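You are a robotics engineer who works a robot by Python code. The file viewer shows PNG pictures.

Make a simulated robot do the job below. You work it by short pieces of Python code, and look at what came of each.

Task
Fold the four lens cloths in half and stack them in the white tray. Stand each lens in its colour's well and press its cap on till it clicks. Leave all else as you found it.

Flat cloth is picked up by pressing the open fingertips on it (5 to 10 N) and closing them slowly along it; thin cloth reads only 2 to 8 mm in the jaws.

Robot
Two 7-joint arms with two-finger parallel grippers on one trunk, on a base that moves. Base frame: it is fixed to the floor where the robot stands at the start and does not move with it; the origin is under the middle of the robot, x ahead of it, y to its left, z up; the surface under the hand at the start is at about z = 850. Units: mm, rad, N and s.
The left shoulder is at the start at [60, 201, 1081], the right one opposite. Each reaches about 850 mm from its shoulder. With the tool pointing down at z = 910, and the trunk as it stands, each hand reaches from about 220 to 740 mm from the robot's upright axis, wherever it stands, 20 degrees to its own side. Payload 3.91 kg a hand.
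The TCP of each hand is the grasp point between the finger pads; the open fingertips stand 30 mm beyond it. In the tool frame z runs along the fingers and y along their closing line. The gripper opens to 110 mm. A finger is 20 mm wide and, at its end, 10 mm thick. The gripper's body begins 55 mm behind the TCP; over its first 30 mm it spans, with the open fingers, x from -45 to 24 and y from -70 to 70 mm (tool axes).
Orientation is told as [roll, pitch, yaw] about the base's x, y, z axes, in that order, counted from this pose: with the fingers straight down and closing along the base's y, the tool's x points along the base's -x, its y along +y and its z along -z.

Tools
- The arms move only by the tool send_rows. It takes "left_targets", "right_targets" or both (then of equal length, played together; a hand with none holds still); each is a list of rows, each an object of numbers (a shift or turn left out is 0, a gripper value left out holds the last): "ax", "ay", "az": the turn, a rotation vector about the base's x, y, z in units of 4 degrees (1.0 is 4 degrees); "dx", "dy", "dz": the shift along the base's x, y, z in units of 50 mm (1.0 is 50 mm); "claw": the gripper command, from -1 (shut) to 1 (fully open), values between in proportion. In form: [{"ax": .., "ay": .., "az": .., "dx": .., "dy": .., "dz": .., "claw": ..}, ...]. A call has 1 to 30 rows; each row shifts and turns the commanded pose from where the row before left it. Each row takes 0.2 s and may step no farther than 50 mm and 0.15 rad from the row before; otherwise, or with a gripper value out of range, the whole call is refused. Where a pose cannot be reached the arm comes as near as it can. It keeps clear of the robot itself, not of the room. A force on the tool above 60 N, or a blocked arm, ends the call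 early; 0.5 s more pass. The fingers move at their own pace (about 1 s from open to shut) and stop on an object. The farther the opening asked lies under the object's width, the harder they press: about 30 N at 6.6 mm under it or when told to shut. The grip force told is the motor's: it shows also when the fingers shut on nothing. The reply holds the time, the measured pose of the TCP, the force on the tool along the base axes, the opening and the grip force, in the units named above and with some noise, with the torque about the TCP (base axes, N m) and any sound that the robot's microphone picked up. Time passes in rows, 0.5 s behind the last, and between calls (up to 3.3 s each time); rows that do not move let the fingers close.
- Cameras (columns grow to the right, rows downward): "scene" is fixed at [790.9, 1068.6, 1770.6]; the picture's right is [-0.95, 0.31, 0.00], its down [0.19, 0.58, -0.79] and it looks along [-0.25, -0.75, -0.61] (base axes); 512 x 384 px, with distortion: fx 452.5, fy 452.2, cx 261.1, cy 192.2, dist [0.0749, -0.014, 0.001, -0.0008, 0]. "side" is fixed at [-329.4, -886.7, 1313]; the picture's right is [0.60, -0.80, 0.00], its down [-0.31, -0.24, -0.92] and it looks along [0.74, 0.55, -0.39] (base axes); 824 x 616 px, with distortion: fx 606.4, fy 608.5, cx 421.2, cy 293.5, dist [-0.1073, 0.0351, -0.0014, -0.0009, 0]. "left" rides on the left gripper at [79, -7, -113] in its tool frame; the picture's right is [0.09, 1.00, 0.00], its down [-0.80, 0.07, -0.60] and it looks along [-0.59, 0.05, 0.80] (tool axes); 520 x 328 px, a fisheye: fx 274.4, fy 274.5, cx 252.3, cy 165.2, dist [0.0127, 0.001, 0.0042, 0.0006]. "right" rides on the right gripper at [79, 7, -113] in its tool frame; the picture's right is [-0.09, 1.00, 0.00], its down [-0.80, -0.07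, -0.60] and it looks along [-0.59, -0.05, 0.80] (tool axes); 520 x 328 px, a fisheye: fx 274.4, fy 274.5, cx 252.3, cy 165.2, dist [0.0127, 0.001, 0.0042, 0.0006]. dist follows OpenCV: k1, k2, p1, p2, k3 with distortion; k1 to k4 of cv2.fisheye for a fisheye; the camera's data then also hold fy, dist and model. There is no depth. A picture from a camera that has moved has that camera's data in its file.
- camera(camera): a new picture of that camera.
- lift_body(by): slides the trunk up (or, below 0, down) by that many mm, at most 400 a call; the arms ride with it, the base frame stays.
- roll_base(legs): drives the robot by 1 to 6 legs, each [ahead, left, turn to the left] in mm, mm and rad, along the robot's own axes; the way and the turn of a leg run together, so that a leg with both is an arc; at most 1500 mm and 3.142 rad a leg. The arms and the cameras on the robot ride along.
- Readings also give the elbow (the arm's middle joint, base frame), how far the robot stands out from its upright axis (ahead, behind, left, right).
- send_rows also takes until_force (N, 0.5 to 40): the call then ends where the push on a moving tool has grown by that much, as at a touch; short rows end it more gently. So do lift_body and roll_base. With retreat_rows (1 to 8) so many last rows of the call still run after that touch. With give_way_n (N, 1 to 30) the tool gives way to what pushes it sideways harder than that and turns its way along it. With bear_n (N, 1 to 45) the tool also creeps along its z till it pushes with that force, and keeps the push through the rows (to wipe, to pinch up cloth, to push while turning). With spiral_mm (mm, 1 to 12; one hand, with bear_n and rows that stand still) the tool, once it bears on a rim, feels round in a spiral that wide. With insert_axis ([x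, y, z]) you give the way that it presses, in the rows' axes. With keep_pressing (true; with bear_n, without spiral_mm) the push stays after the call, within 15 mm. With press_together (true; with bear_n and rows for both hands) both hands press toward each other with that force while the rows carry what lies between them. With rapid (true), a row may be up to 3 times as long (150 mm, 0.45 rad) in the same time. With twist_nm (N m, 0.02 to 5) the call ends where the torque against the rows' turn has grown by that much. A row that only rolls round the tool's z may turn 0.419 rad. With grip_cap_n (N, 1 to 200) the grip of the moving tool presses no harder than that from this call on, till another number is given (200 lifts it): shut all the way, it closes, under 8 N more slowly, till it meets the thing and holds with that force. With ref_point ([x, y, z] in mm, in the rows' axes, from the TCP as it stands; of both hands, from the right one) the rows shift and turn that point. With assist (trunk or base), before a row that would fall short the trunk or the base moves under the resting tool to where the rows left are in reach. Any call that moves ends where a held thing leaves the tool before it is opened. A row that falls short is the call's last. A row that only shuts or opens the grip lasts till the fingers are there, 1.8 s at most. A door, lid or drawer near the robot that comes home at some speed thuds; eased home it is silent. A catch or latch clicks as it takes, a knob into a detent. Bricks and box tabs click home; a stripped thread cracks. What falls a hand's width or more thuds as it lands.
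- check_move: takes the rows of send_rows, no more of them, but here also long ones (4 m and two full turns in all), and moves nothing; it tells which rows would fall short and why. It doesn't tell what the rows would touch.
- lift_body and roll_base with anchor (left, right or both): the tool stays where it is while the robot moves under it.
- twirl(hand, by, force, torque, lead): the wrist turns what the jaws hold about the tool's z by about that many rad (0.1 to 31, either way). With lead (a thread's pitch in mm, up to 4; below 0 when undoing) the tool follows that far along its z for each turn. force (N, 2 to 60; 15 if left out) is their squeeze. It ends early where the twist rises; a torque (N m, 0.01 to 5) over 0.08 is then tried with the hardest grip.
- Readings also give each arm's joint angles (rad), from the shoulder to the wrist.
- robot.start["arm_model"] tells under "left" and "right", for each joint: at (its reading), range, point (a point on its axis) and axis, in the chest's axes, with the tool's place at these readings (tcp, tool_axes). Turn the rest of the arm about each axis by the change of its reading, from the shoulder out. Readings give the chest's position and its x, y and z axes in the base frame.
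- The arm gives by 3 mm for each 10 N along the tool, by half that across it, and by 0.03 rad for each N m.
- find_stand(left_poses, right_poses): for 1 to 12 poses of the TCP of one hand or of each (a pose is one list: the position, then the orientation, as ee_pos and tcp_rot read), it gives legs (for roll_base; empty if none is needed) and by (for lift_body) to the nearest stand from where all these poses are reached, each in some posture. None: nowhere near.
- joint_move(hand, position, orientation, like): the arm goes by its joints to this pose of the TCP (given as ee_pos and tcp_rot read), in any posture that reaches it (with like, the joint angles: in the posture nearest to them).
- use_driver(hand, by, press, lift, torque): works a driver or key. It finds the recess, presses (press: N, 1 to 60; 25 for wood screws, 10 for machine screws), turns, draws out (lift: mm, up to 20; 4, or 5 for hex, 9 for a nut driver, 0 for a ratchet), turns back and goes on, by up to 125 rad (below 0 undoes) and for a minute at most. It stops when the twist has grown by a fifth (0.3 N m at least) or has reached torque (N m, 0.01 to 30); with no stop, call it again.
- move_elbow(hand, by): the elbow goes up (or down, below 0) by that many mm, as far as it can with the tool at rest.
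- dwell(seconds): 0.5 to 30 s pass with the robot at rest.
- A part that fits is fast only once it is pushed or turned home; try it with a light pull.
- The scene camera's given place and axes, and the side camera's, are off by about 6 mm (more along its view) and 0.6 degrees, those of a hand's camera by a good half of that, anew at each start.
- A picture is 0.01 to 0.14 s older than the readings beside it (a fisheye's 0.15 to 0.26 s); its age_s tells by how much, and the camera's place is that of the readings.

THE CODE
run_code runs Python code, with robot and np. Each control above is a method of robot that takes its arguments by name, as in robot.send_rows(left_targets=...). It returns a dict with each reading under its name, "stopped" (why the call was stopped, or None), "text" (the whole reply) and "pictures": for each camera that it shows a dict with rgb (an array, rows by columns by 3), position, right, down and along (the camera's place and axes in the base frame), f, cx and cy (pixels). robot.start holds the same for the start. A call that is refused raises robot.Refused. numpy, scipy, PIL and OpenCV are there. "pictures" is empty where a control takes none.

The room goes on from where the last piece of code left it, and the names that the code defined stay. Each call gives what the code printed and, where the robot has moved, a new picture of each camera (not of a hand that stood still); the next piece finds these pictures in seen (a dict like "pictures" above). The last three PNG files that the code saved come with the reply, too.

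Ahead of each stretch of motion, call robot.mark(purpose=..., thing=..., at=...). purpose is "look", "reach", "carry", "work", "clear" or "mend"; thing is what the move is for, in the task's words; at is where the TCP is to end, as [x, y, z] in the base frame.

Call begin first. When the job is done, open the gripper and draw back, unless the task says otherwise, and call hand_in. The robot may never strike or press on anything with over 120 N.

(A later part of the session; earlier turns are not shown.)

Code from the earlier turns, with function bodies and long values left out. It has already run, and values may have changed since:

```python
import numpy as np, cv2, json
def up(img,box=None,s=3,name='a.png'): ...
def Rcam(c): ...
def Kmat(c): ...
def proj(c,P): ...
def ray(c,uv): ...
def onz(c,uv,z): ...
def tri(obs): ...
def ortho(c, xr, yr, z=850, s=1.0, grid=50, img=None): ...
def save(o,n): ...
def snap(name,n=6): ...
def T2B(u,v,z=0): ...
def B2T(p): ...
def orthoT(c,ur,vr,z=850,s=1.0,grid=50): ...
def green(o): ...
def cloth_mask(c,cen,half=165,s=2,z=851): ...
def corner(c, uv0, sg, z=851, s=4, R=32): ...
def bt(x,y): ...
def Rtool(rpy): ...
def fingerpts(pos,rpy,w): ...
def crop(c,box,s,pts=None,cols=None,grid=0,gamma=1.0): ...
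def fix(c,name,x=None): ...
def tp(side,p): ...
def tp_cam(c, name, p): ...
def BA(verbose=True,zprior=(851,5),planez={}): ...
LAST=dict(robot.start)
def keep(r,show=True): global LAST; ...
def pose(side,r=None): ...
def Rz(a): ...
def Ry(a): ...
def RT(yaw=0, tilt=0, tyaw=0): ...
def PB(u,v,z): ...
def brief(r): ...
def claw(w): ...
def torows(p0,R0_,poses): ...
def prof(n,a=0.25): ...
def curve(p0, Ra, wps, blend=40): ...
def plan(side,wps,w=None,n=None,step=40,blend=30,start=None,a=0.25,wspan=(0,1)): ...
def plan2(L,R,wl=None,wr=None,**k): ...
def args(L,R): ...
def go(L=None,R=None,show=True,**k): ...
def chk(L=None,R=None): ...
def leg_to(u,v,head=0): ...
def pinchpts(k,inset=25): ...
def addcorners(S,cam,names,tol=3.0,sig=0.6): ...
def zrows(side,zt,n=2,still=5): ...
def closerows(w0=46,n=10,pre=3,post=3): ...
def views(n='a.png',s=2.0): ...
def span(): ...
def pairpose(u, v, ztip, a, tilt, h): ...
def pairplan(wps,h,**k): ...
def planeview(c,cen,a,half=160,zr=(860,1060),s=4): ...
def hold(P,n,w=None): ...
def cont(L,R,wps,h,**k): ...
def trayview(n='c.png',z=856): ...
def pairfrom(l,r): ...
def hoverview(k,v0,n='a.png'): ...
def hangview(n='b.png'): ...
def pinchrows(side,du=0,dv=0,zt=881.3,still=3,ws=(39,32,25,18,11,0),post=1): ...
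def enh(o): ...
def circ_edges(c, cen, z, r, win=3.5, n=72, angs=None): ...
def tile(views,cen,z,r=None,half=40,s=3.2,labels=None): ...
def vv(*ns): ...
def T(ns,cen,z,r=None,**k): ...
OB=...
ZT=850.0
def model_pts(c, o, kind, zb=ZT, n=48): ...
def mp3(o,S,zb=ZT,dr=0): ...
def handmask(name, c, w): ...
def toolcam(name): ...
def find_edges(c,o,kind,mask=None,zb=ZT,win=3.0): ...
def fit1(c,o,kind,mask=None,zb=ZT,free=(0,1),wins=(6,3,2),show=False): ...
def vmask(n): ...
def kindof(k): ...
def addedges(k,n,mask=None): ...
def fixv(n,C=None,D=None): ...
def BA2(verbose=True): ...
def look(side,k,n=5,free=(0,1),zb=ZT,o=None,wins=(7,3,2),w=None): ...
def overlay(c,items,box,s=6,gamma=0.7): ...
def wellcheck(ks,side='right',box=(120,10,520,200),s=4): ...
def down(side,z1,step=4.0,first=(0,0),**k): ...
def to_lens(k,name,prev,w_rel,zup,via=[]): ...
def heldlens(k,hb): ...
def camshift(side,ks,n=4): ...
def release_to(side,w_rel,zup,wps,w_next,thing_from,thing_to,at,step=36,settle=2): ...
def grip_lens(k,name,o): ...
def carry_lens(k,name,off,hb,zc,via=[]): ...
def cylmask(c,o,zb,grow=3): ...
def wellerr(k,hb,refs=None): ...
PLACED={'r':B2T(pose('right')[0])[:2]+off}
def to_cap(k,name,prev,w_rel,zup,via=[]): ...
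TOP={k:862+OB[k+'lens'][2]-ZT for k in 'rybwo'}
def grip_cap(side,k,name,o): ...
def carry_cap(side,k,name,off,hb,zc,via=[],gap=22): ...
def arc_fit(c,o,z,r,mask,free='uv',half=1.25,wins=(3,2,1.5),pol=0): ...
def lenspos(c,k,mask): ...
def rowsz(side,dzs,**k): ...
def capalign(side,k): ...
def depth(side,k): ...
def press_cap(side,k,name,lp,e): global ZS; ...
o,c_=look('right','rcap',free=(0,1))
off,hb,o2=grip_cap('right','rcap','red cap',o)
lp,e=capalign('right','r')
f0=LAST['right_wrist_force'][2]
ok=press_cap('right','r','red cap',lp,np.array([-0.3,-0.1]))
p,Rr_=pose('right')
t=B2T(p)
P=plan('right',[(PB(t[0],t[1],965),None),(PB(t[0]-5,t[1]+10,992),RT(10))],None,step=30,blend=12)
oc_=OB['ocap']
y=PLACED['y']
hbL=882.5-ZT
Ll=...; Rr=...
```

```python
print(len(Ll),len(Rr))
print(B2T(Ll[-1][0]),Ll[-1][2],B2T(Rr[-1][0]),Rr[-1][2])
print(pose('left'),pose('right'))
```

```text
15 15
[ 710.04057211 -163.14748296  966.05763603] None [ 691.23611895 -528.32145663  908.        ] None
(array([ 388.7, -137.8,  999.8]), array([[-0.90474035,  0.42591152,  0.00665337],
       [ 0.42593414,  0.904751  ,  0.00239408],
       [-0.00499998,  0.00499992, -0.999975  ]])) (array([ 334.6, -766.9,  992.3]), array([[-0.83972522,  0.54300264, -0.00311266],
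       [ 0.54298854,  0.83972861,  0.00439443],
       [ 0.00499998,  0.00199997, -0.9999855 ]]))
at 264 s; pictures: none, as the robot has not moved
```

```python
off=np.array([0.4,0.0]);hb=hbL
robot.mark(purpose='carry',thing='yellow cap',at=np.array(Ll[-1][0]).tolist())
r=go(hold(Ll,2),hold(Rr,2))
lp,e=capalign('left','y')
oO,cO=look('right','ocap',free=(0,1))
save(overlay(cO,[(oO,'cap',ZT)],(150,40,370,240),4),'b.png')
```

```text
t 267.0 stopped: None
 left  uvz [ 710.8 -163.5  965.9] rpyT [ 0.1  0.  -0.1] F [0.1 0.  0.4] M [0.   0.02 0.02] w 38.1 g 30.4
 right uvz [ 691.4 -528.7  908. ] rpyT [ 0.   0.1 -0.3] F [-0.4 -0.2 -0.1] M [ 0.01 -0.04  0.01] w 67.5 g 0.1
 base [  56.2 -215.7] -1.38 chest z 1081.5
 > left joints allow a turn about the tool's z of: [3.491, -2.793]
 > right joints allow a turn about the tool's z of: [3.316, -3.142]
ycap seen at [ 711.1 -162.8  944.4   19.6] from TCP [0.4 0.7] 46 0.27
band low [ 711.06 -162.79] (31, 0.19)
band up [ 711.08 -162.85] (31, 0.19)
well [ 711.66 -162.75] (31, 0.19)
lens [ 711.07 -162.82] placed at [ 710.04 -163.15] move [-0.05 -0.01]
ocap seen at [ 691.3 -528.8  861.1   26.2] from TCP [-0.1 -0.1] 60 0.21
at 267 s; pictures: scene, right, left, side, a.png, b.png
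```

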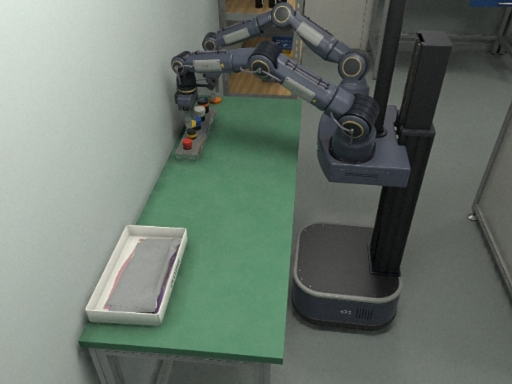

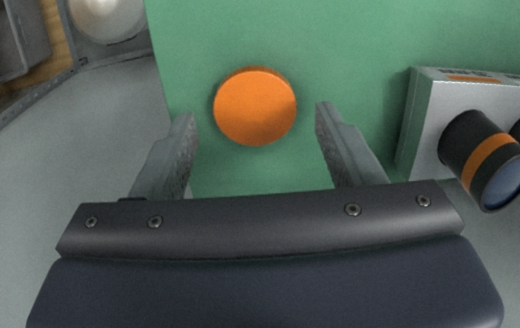

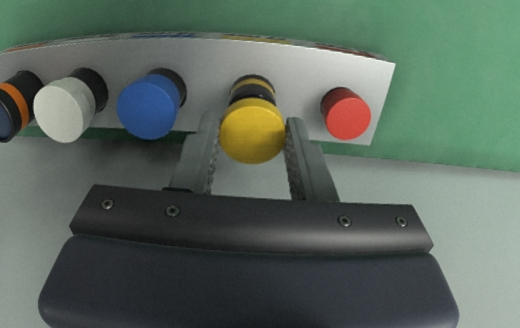

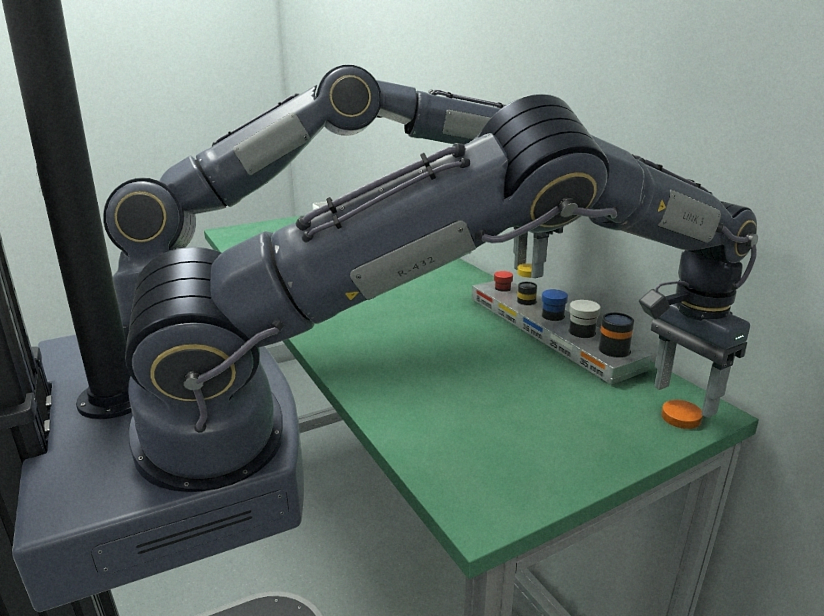

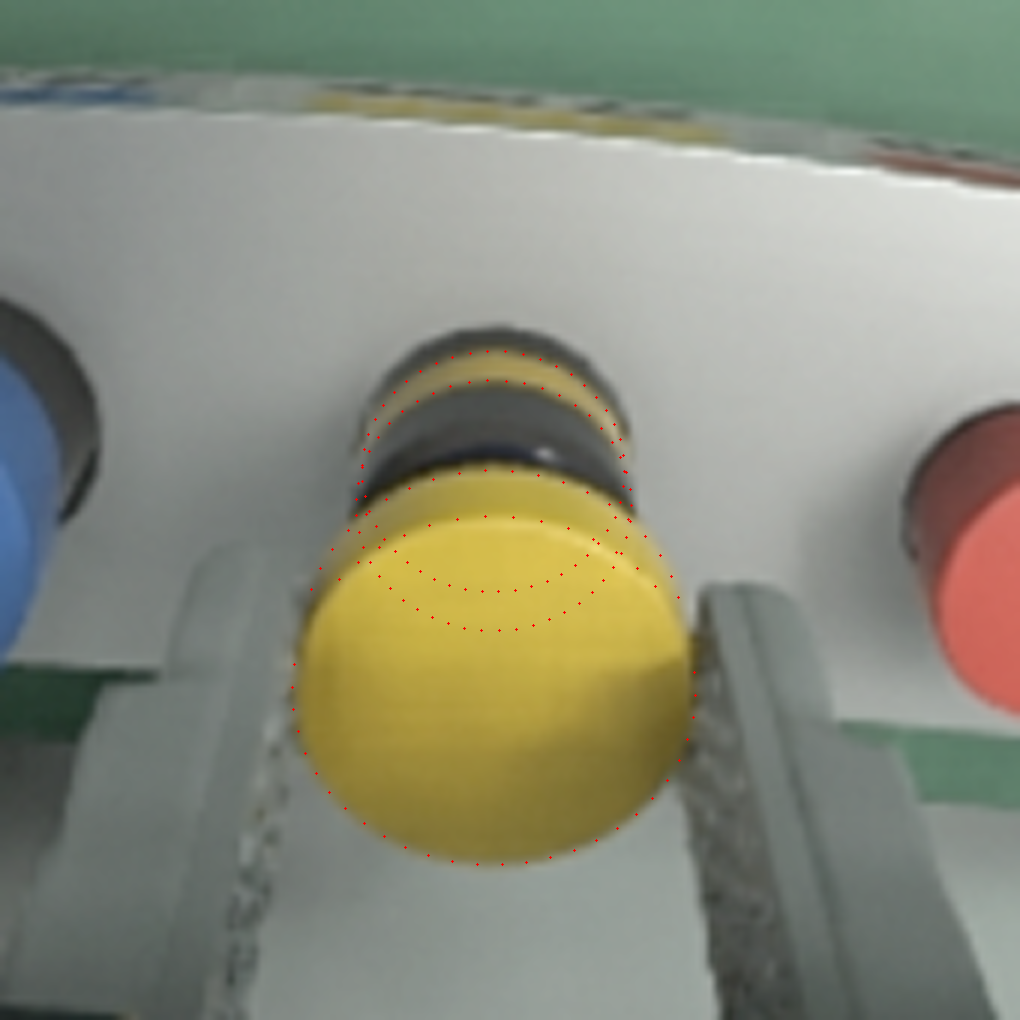

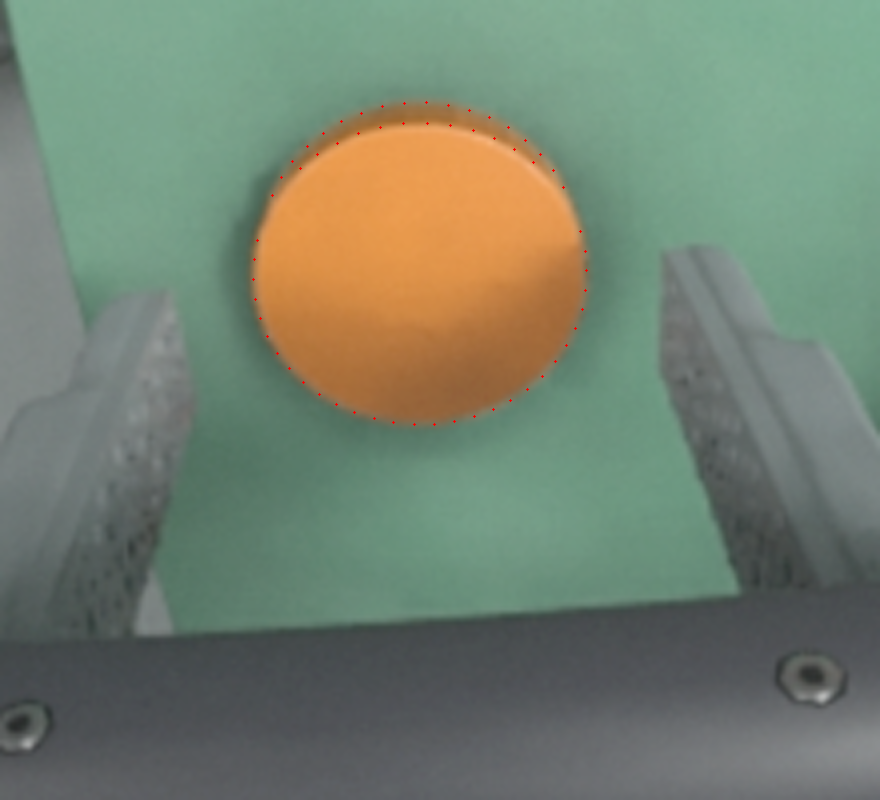

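```python
ok=press_cap('left','y','yellow cap',lp,e);print(ok)
S=snap('left',3);save(crop(S['rgb'],(170,20,340,190),5) if False else S['rgb'],'a.png')
```

```text
t 269.8 stopped: stopped in row 10 (left hand): the force on the tool changed by as much as was asked; the commanded pose now lies on the row's line, as far along as the tool got
 left  uvz [ 711.  -163.2  936.5] rpyT [ 0.2  0.  -0.1] F [-0.1  0.2  0.2] M [-0.01 -0.02  0.  ] w 38.1 g 30.3
 right uvz [ 691.5 -528.4  908.1] rpyT [ 0.   0.1 -0.3] F [-0.3 -0.   0. ] M [-0.   -0.04  0.  ] w 67.5 g 0.0
 base [  56.2 -215.8] -1.38 chest z 1081.5
 > left joints allow a turn about the tool's z of: [3.491, -2.793]
 > stopped in row 10 (left hand): the force on the tool changed by as much as was asked; the commanded pose now lies on the row's line, as far along as the tool got
depth 7.6
t 271.6 stopped: None
 left  uvz [ 710.9 -163.5  935.3] rpyT [ 0.1 -0.4 -0.1] F [-0.9  1.3 18.3] M [ 0.03  0.05 -0.01] w 38.1 g 29.7
 right uvz [ 691.  -528.4  908.4] rpyT [ 0.   0.1 -0.3] F [-0.6 -0.2  0. ] M [ 0.02 -0.08  0.  ] w 67.5 g 0.0
 base [  56.2 -215.7] -1.38 chest z 1081.7
 > left joints allow a turn about the tool's z of: [3.491, -2.967]
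 > heard: snap
depth 8.8 heard snap
t 272.9 stopped: None
 left  uvz [ 710.8 -163.5  938.6] rpyT [ 0.1  0.  -0.1] F [-0.   0.1 -0.9] M [-0.02 -0.03  0.  ] w 38.1 g 29.2
 right uvz [ 691.5 -528.4  908.4] rpyT [ 0.   0.1 -0.3] F [-0.4 -0.3  0. ] M [ 0.03 -0.06 -0.01] w 67.5 g 0.1
 base [  56.3 -215.7] -1.38 chest z 1081.5
 > left joints allow a turn about the tool's z of: [3.491, -2.793]
lifted by 3.3 Fz -0.9
True
at 273 s; pictures: scene, left, side, a.png
```

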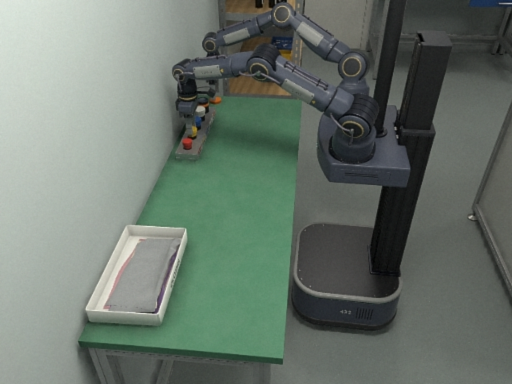

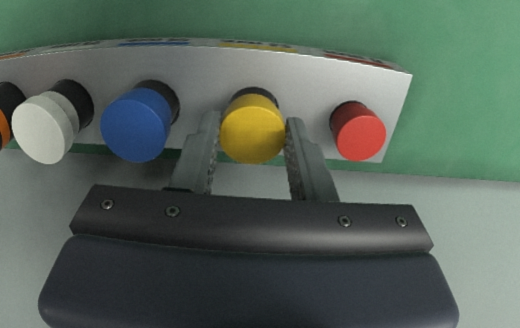

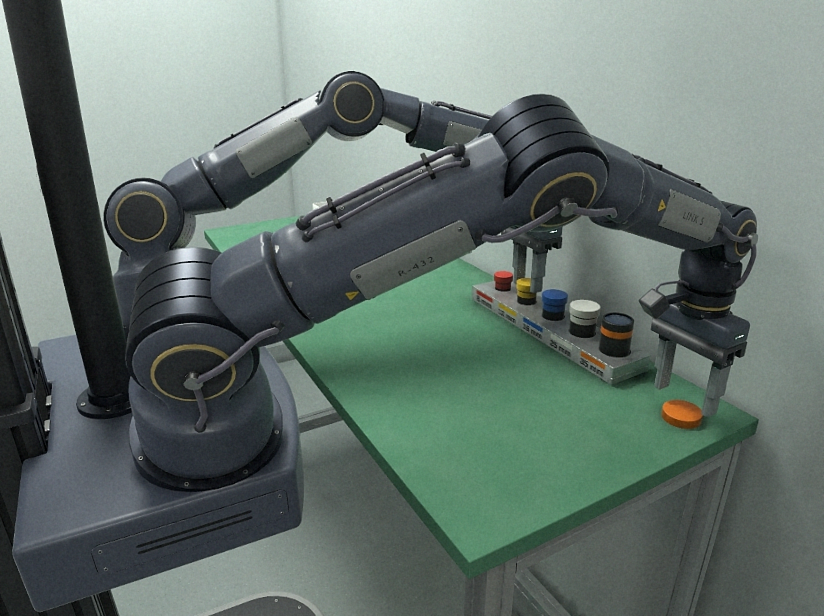

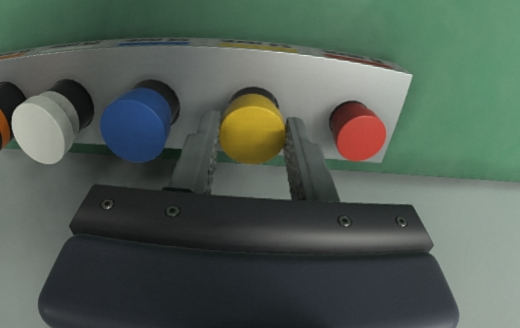

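```python
r=rowsz('left',[-1.8,-1.7])
p,R=pose('left');t=B2T(p)
home=PB(470,10,1010)
robot.mark(purpose='clear',thing='yellow cap',at=home.tolist())
P=plan('left',[(PB(t[0],t[1],990),None),(home,None)],None,step=40,blend=18)
print(chk(P,None))
go(L=[[p,R,47.0]],show=False)
P=plan('left',[(PB(t[0],t[1],990),None),(home,None)],None,step=40,blend=18)
go(L=P)
oO,cO=look('right','ocap',free=(0,1))
off,hb,o2=grip_cap('right','ocap','orange cap',oO);print(off,hb,o2)
```

```text
t 273.6 stopped: None
 left  uvz [ 710.8 -163.3  935.4] rpyT [ 0.1  0.  -0.1] F [-0.   0.1  0.2] M [-0.04  0.01 -0.01] w 38.1 g 29.7
 right uvz [ 691.4 -528.5  908.3] rpyT [ 0.   0.1 -0.3] F [-0.5 -0.2  0. ] M [ 0.02 -0.08  0.  ] w 67.5 g 0.0
 base [  56.2 -215.7] -1.38 chest z 1081.6
 > left joints allow a turn about the tool's z of: [3.491, -2.793]
every row is in reach
None
t 277.2 stopped: None
 left  uvz [ 469.7   11.2 1010.4] rpyT [ 0.1 -0.1 -0.1] F [0.1 0.  0. ] M [ 0.01  0.01 -0.01] w 47.0 g 0.1
 right uvz [ 691.5 -527.9  908.3] rpyT [ 0.   0.1 -0.3] F [-0.6 -0.2  0. ] M [ 0.01 -0.08  0.01] w 67.5 g 0.0
 base [  56.2 -215.8] -1.38 chest z 1081.5
 > left joints allow a turn about the tool's z of: [3.491, -4.014]
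ocap seen at [ 691.9 -528.8  861.1   26.2] from TCP [ 0.4 -0.9] 60 0.18
t 279.8 stopped: None
 left  uvz [ 470.    10.9 1010.4] rpyT [ 0.2  0.  -0.1] F [-0.2  0.  -0.1] M [-0.01 -0.04  0.  ] w 47.0 g 0.0
 right uvz [ 692.1 -528.5  882.7] rpyT [0.  0.  0.1] F [-0.6 -0.4  0. ] M [ 0.05 -0.08  0.  ] w 51.6 g 30.1
 base [  56.2 -215.8] -1.38 chest z 1081.5
 > right joints allow a turn about the tool's z of: [3.316, -3.142]
ocap seen at [ 691.9 -528.6  861.1   26.2] from TCP [-0.2 -0.1] 46 0.22
[-0.20627485  0.        ] 32.700000000000045 [ 691.88506093 -528.60106653  861.1299057    26.23033683]
at 280 s; pictures: scene, right, left, side
```

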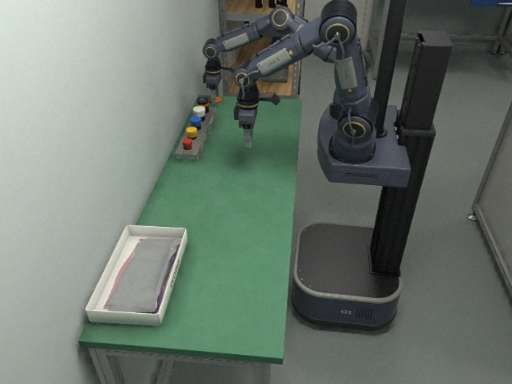

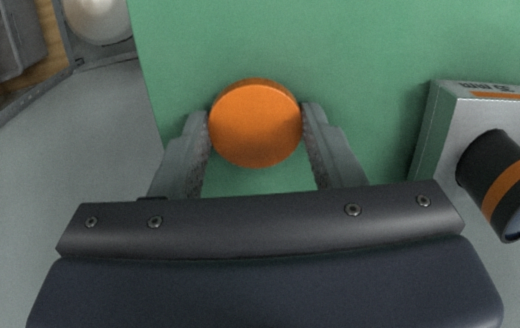

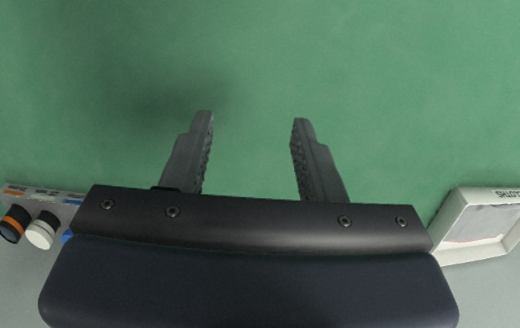

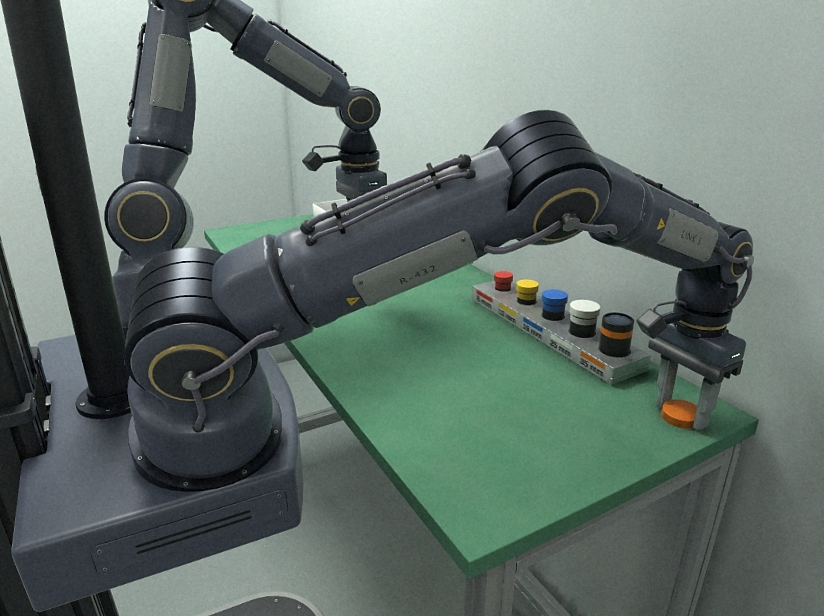

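```python
r=carry_cap('right','ocap','orange cap',off,hb,960,via=[(698,-480)])
lp,e=capalign('right','o')
```

```text
t 282.3 stopped: None
 left  uvz [ 469.9   11.3 1010.4] rpyT [ 0.1  0.  -0.1] F [0.  0.2 0. ] M [-0.03 -0.    0.  ] w 47.0 g 0.1
 right uvz [ 711.7 -378.5  985.5] rpyT [ 0.   0.1 -0. ] F [-0.5 -0.2 -0.3] M [ 0.02 -0.07  0.01] w 51.6 g 30.1
 base [  56.2 -215.8] -1.38 chest z 1081.6
 > right joints allow a turn about the tool's z of: [2.967, -3.316]
ocap seen at [ 711.4 -378.4  963.8   26.2] from TCP [-0.2  0.1] 46 0.3
band low [ 711.87 -378.41] (30, 0.18)
band up [ 712.05 -378.42] (25, 0.1)
well [ 711.7  -379.31] (31, 0.23)
lens [ 711.96 -378.42] placed at [ 712.3 -378.4] move [ 0.54 -0.03]
at 282 s; pictures: scene, right, side, a.png
```

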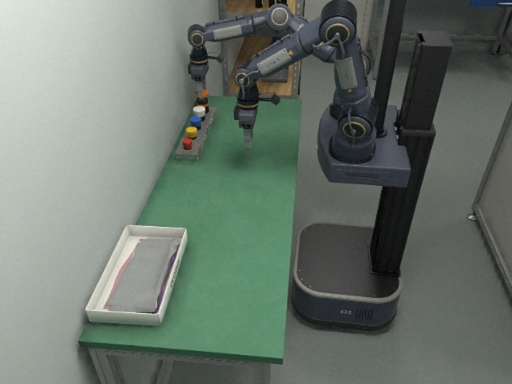

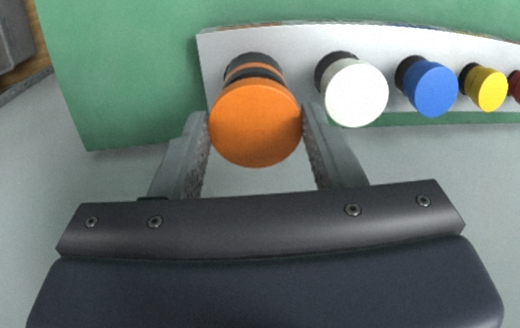

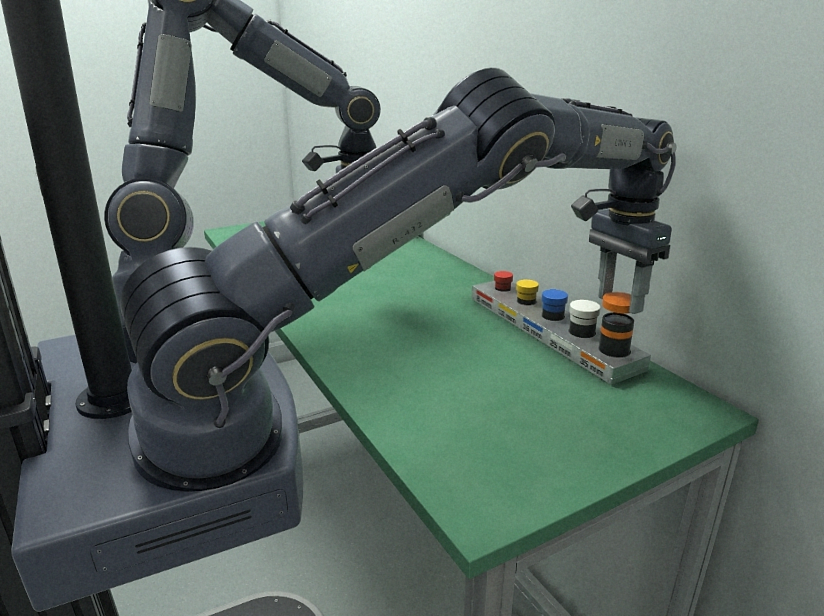

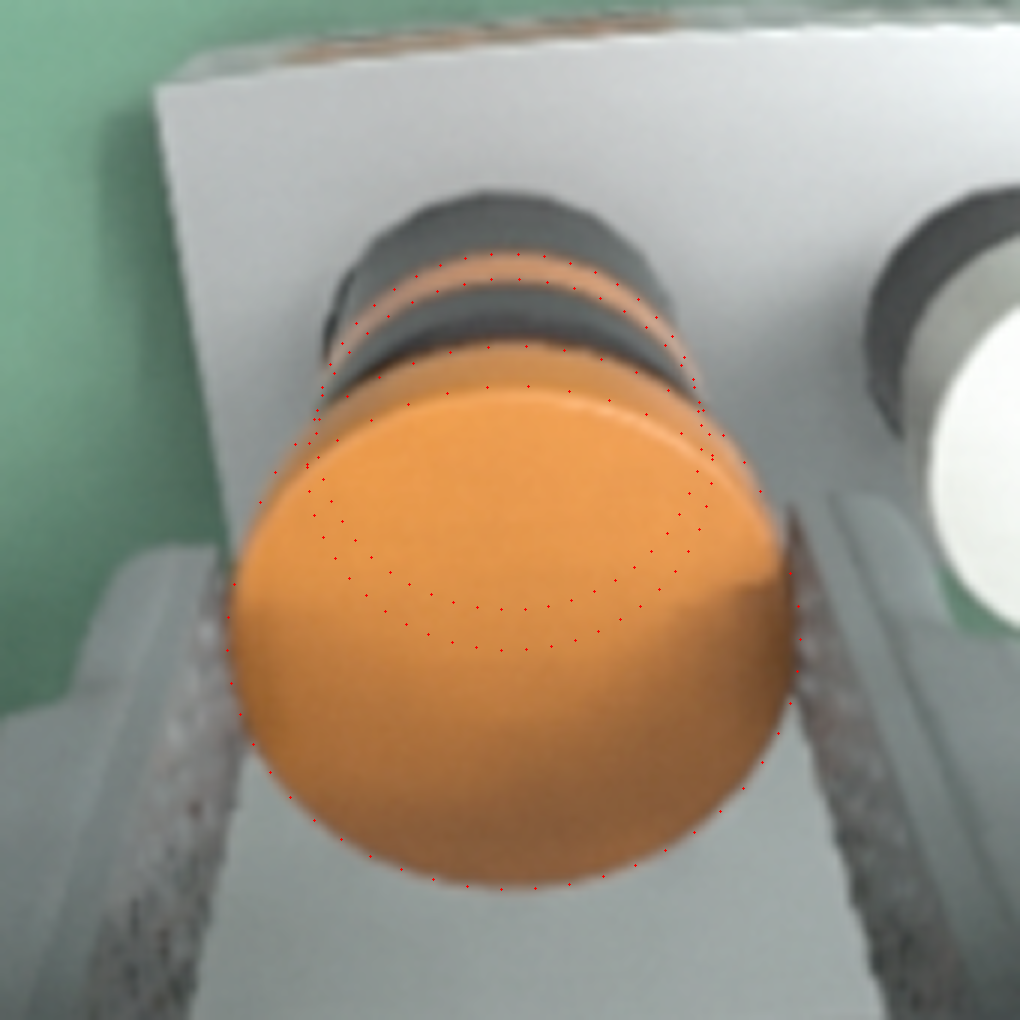

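```python
ok=press_cap('right','o','orange cap',lp,e);print(ok)
```

```text
t 285.0 stopped: stopped in row 10 (right hand): the force on the tool changed by as much as was asked; the commanded pose now lies on the row's line, as far along as the tool got
 left  uvz [ 470.    11.4 1010.3] rpyT [ 0.1  0.  -0.1] F [-0.2  0.2  0. ] M [-0.03 -0.03 -0.01] w 47.0 g 0.1
 right uvz [ 712.6 -378.3  956.7] rpyT [0.  0.1 0.1] F [-0.2  0.   0.5] M [-0.    0.03  0.  ] w 51.6 g 29.8
 base [  56.2 -215.8] -1.38 chest z 1081.5
 > right joints allow a turn about the tool's z of: [2.967, -3.316]
 > stopped in row 10 (right hand): the force on the tool changed by as much as was asked; the commanded pose now lies on the row's line, as far along as the tool got
depth 6.6
t 286.8 stopped: None
 left  uvz [ 469.3   11.5 1010.4] rpyT [ 0.1  0.  -0.1] F [-0.   0.1 -0.1] M [-0.01  0.01 -0.01] w 47.0 g 0.1
 right uvz [ 712.3 -378.1  955.4] rpyT [-0.1 -0.2 -0. ] F [-3.4 -1.3 19.2] M [-0.04  0.1   0.  ] w 51.6 g 30.2
 base [  56.2 -215.7] -1.38 chest z 1081.8
 > right joints allow a turn about the tool's z of: [2.967, -3.316]
 > heard: snap
depth 7.9 heard snap
t 288.1 stopped: None
 left  uvz [ 470.1   11.3 1010.6] rpyT [ 0.1  0.  -0.1] F [0.1 0.3 0.1] M [-0.04  0.   -0.01] w 47.0 g 0.1
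 right uvz [ 713.  -378.   958.3] rpyT [0.  0.1 0.1] F [ 0.1 -0.2 -2.3] M [ 0.02  0.01 -0.01] w 51.6 g 30.5
 base [  56.3 -215.7] -1.38 chest z 1081.5
 > right joints allow a turn about the tool's z of: [2.967, -3.316]
lifted by 2.9 Fz -2.3
True
at 288 s; pictures: scene, right, side
```

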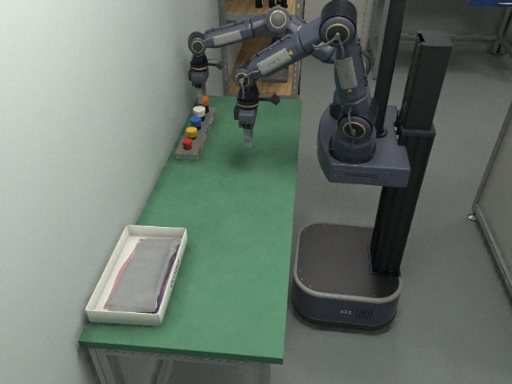

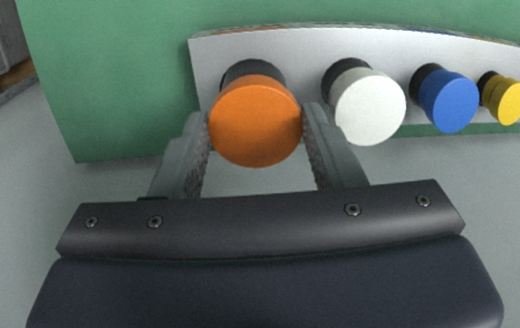

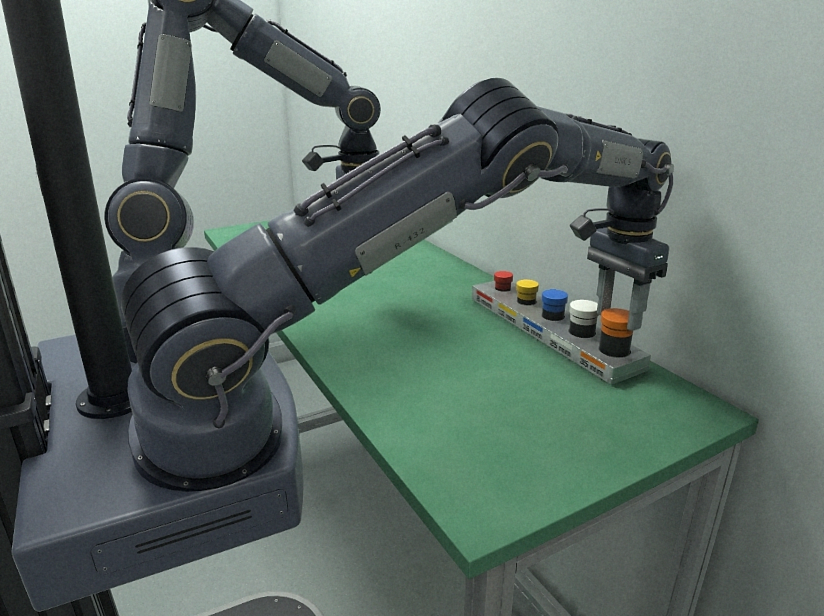

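```python
r=rowsz('right',[-1.7,-1.6])
p,R=pose('right');t=B2T(p)
home=PB(480,-420,1020)
robot.mark(purpose='clear',thing='orange cap',at=home.tolist())
P=plan('right',[(PB(t[0],t[1],1010),None),(home,None)],None,step=40,blend=18)
print(chk(None,P))
go(R=[[p,R,59.0]],show=False)
P=plan('right',[(PB(t[0],t[1],1010),None),(home,None)],None,step=40,blend=18)
k=next(i for i,q in enumerate(P) if q[0][2]>998)
P[k+1][2]=110
pl,Rl=pose('left')
L=[[pl,Rl,110 if i==k+1 else None] for i in range(len(P))]
r=go(L,P)
```

```text
t 288.7 stopped: None
 left  uvz [ 470.    11.2 1010.6] rpyT [ 0.1  0.  -0.1] F [0.1 0.3 0.1] M [-0.03  0.02 -0.01] w 47.0 g 0.1
 right uvz [ 713.2 -377.9  955.6] rpyT [0.  0.  0.1] F [-0.  -0.2 -1.4] M [-0.01 -0.02  0.  ] w 51.6 g 30.0
 base [  56.2 -215.8] -1.38 chest z 1081.6
 > right joints allow a turn about the tool's z of: [2.967, -3.316]
every row is in reach
None
t 291.9 stopped: None
 left  uvz [ 470.1   11.5 1010.2] rpyT [ 0.1  0.1 -0.1] F [-0.1  0.2  0. ] M [-0.03 -0.    0.  ] w 109.9 g 0.1
 right uvz [ 479.5 -420.1 1019.6] rpyT [-0.2 -0.3  0.1] F [ 0.3 -0.1 -0.2] M [0.01 0.05 0.  ] w 109.9 g 0.0
 base [  56.2 -215.8] -1.38 chest z 1081.5
 > left joints allow a turn about the tool's z of: [3.491, -4.014]
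 > right joints allow a turn about the tool's z of: [2.793, -4.014]
at 292 s; pictures: scene, right, left, side
```

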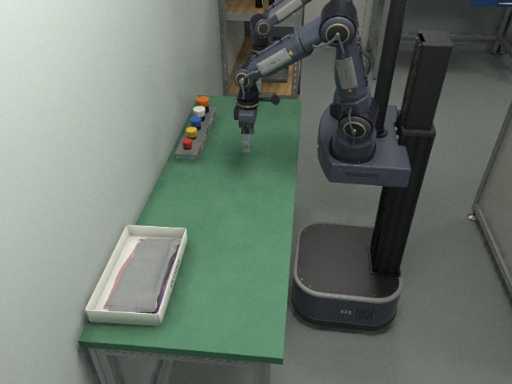

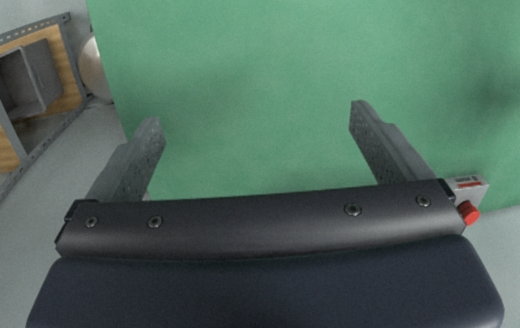

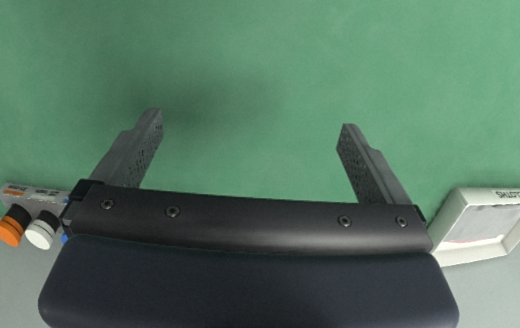

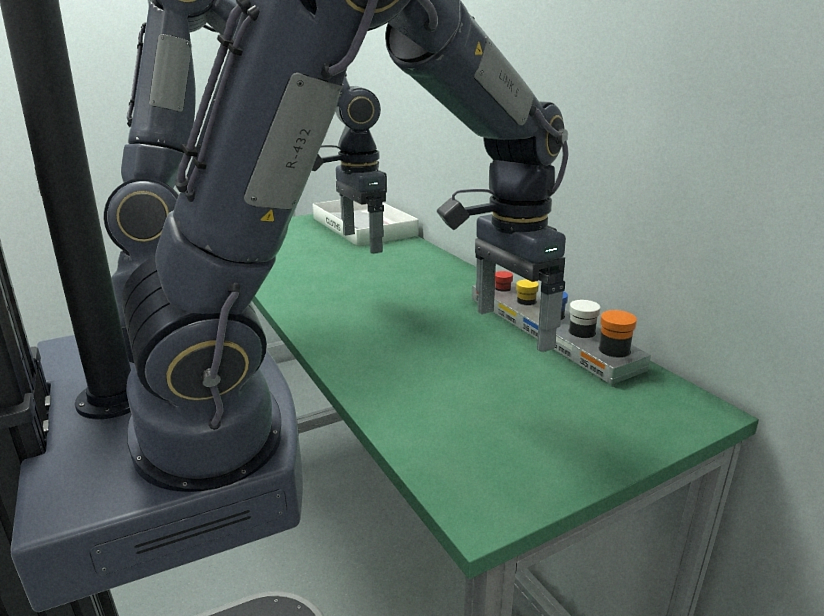

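```python
from PIL import Image
S=snap('side',8);C=snap('scene',8)
def up(a,b,s):
    im=Image.fromarray(np.clip(a,0,255).astype(np.uint8)).crop(b);return im.resize((im.width*s,im.height*s),Image.LANCZOS)
up(S['rgb'],(465,250,665,395),5).save('a.png')
up(C['rgb'],(75,215,200,335),7).save('b.png')
up(C['rgb'],(160,85,235,170),10).save('c.png')
```

```text
at 292 s; pictures: a.png, b.png, c.png
```

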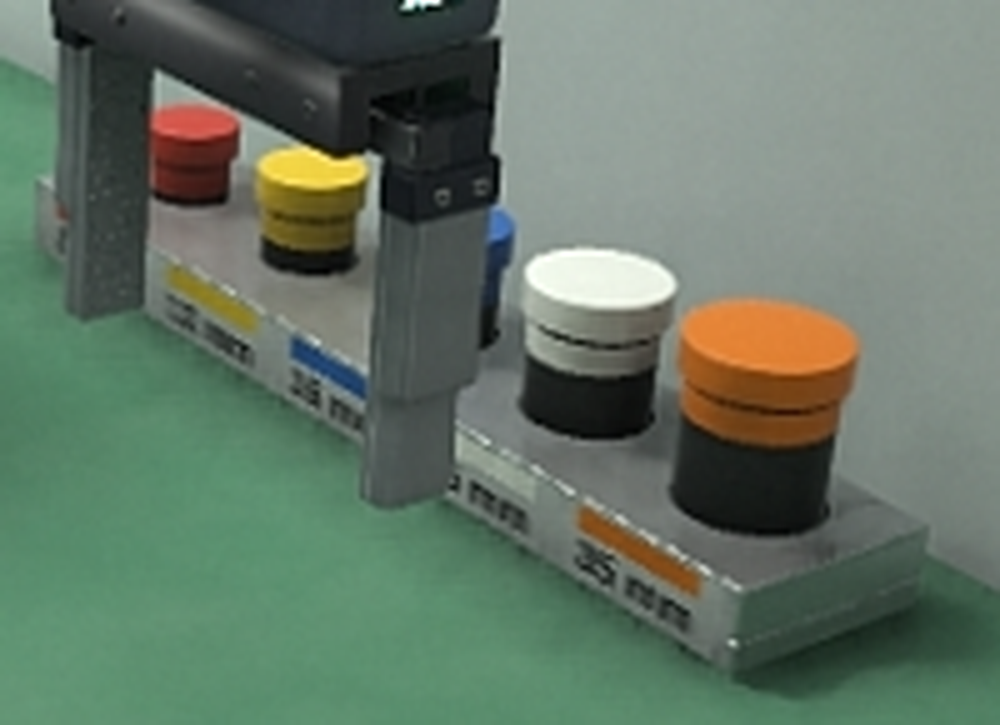

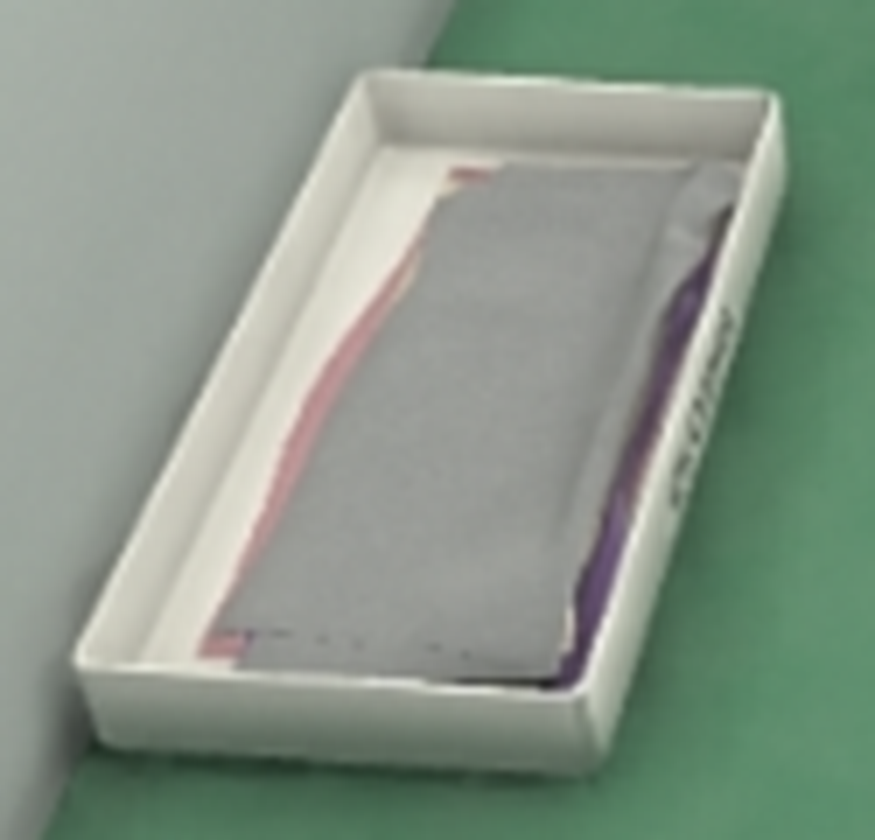

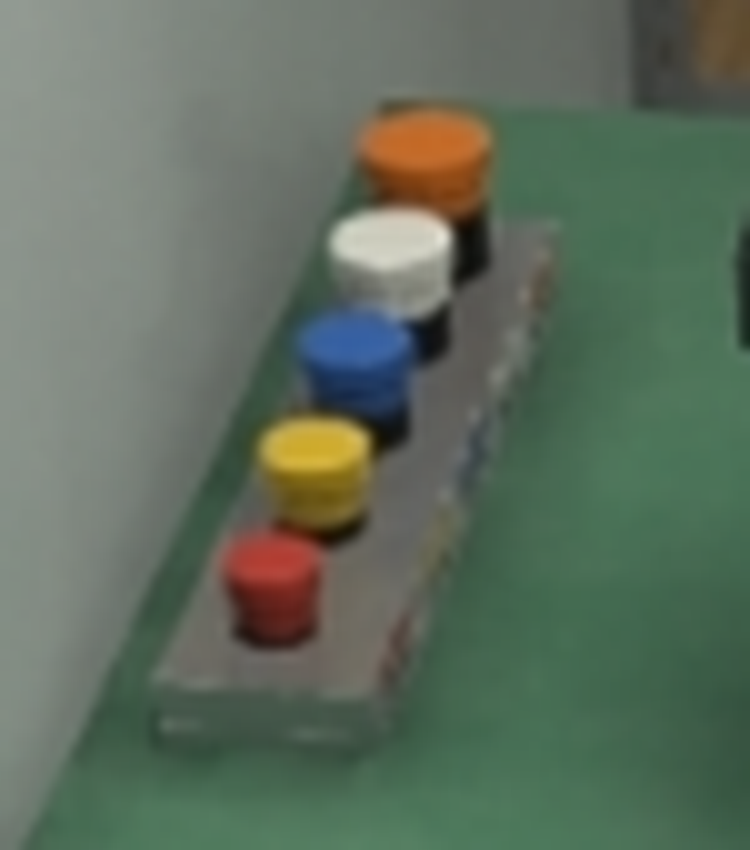

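Request:
hand_in()

```text
Handed in.
```

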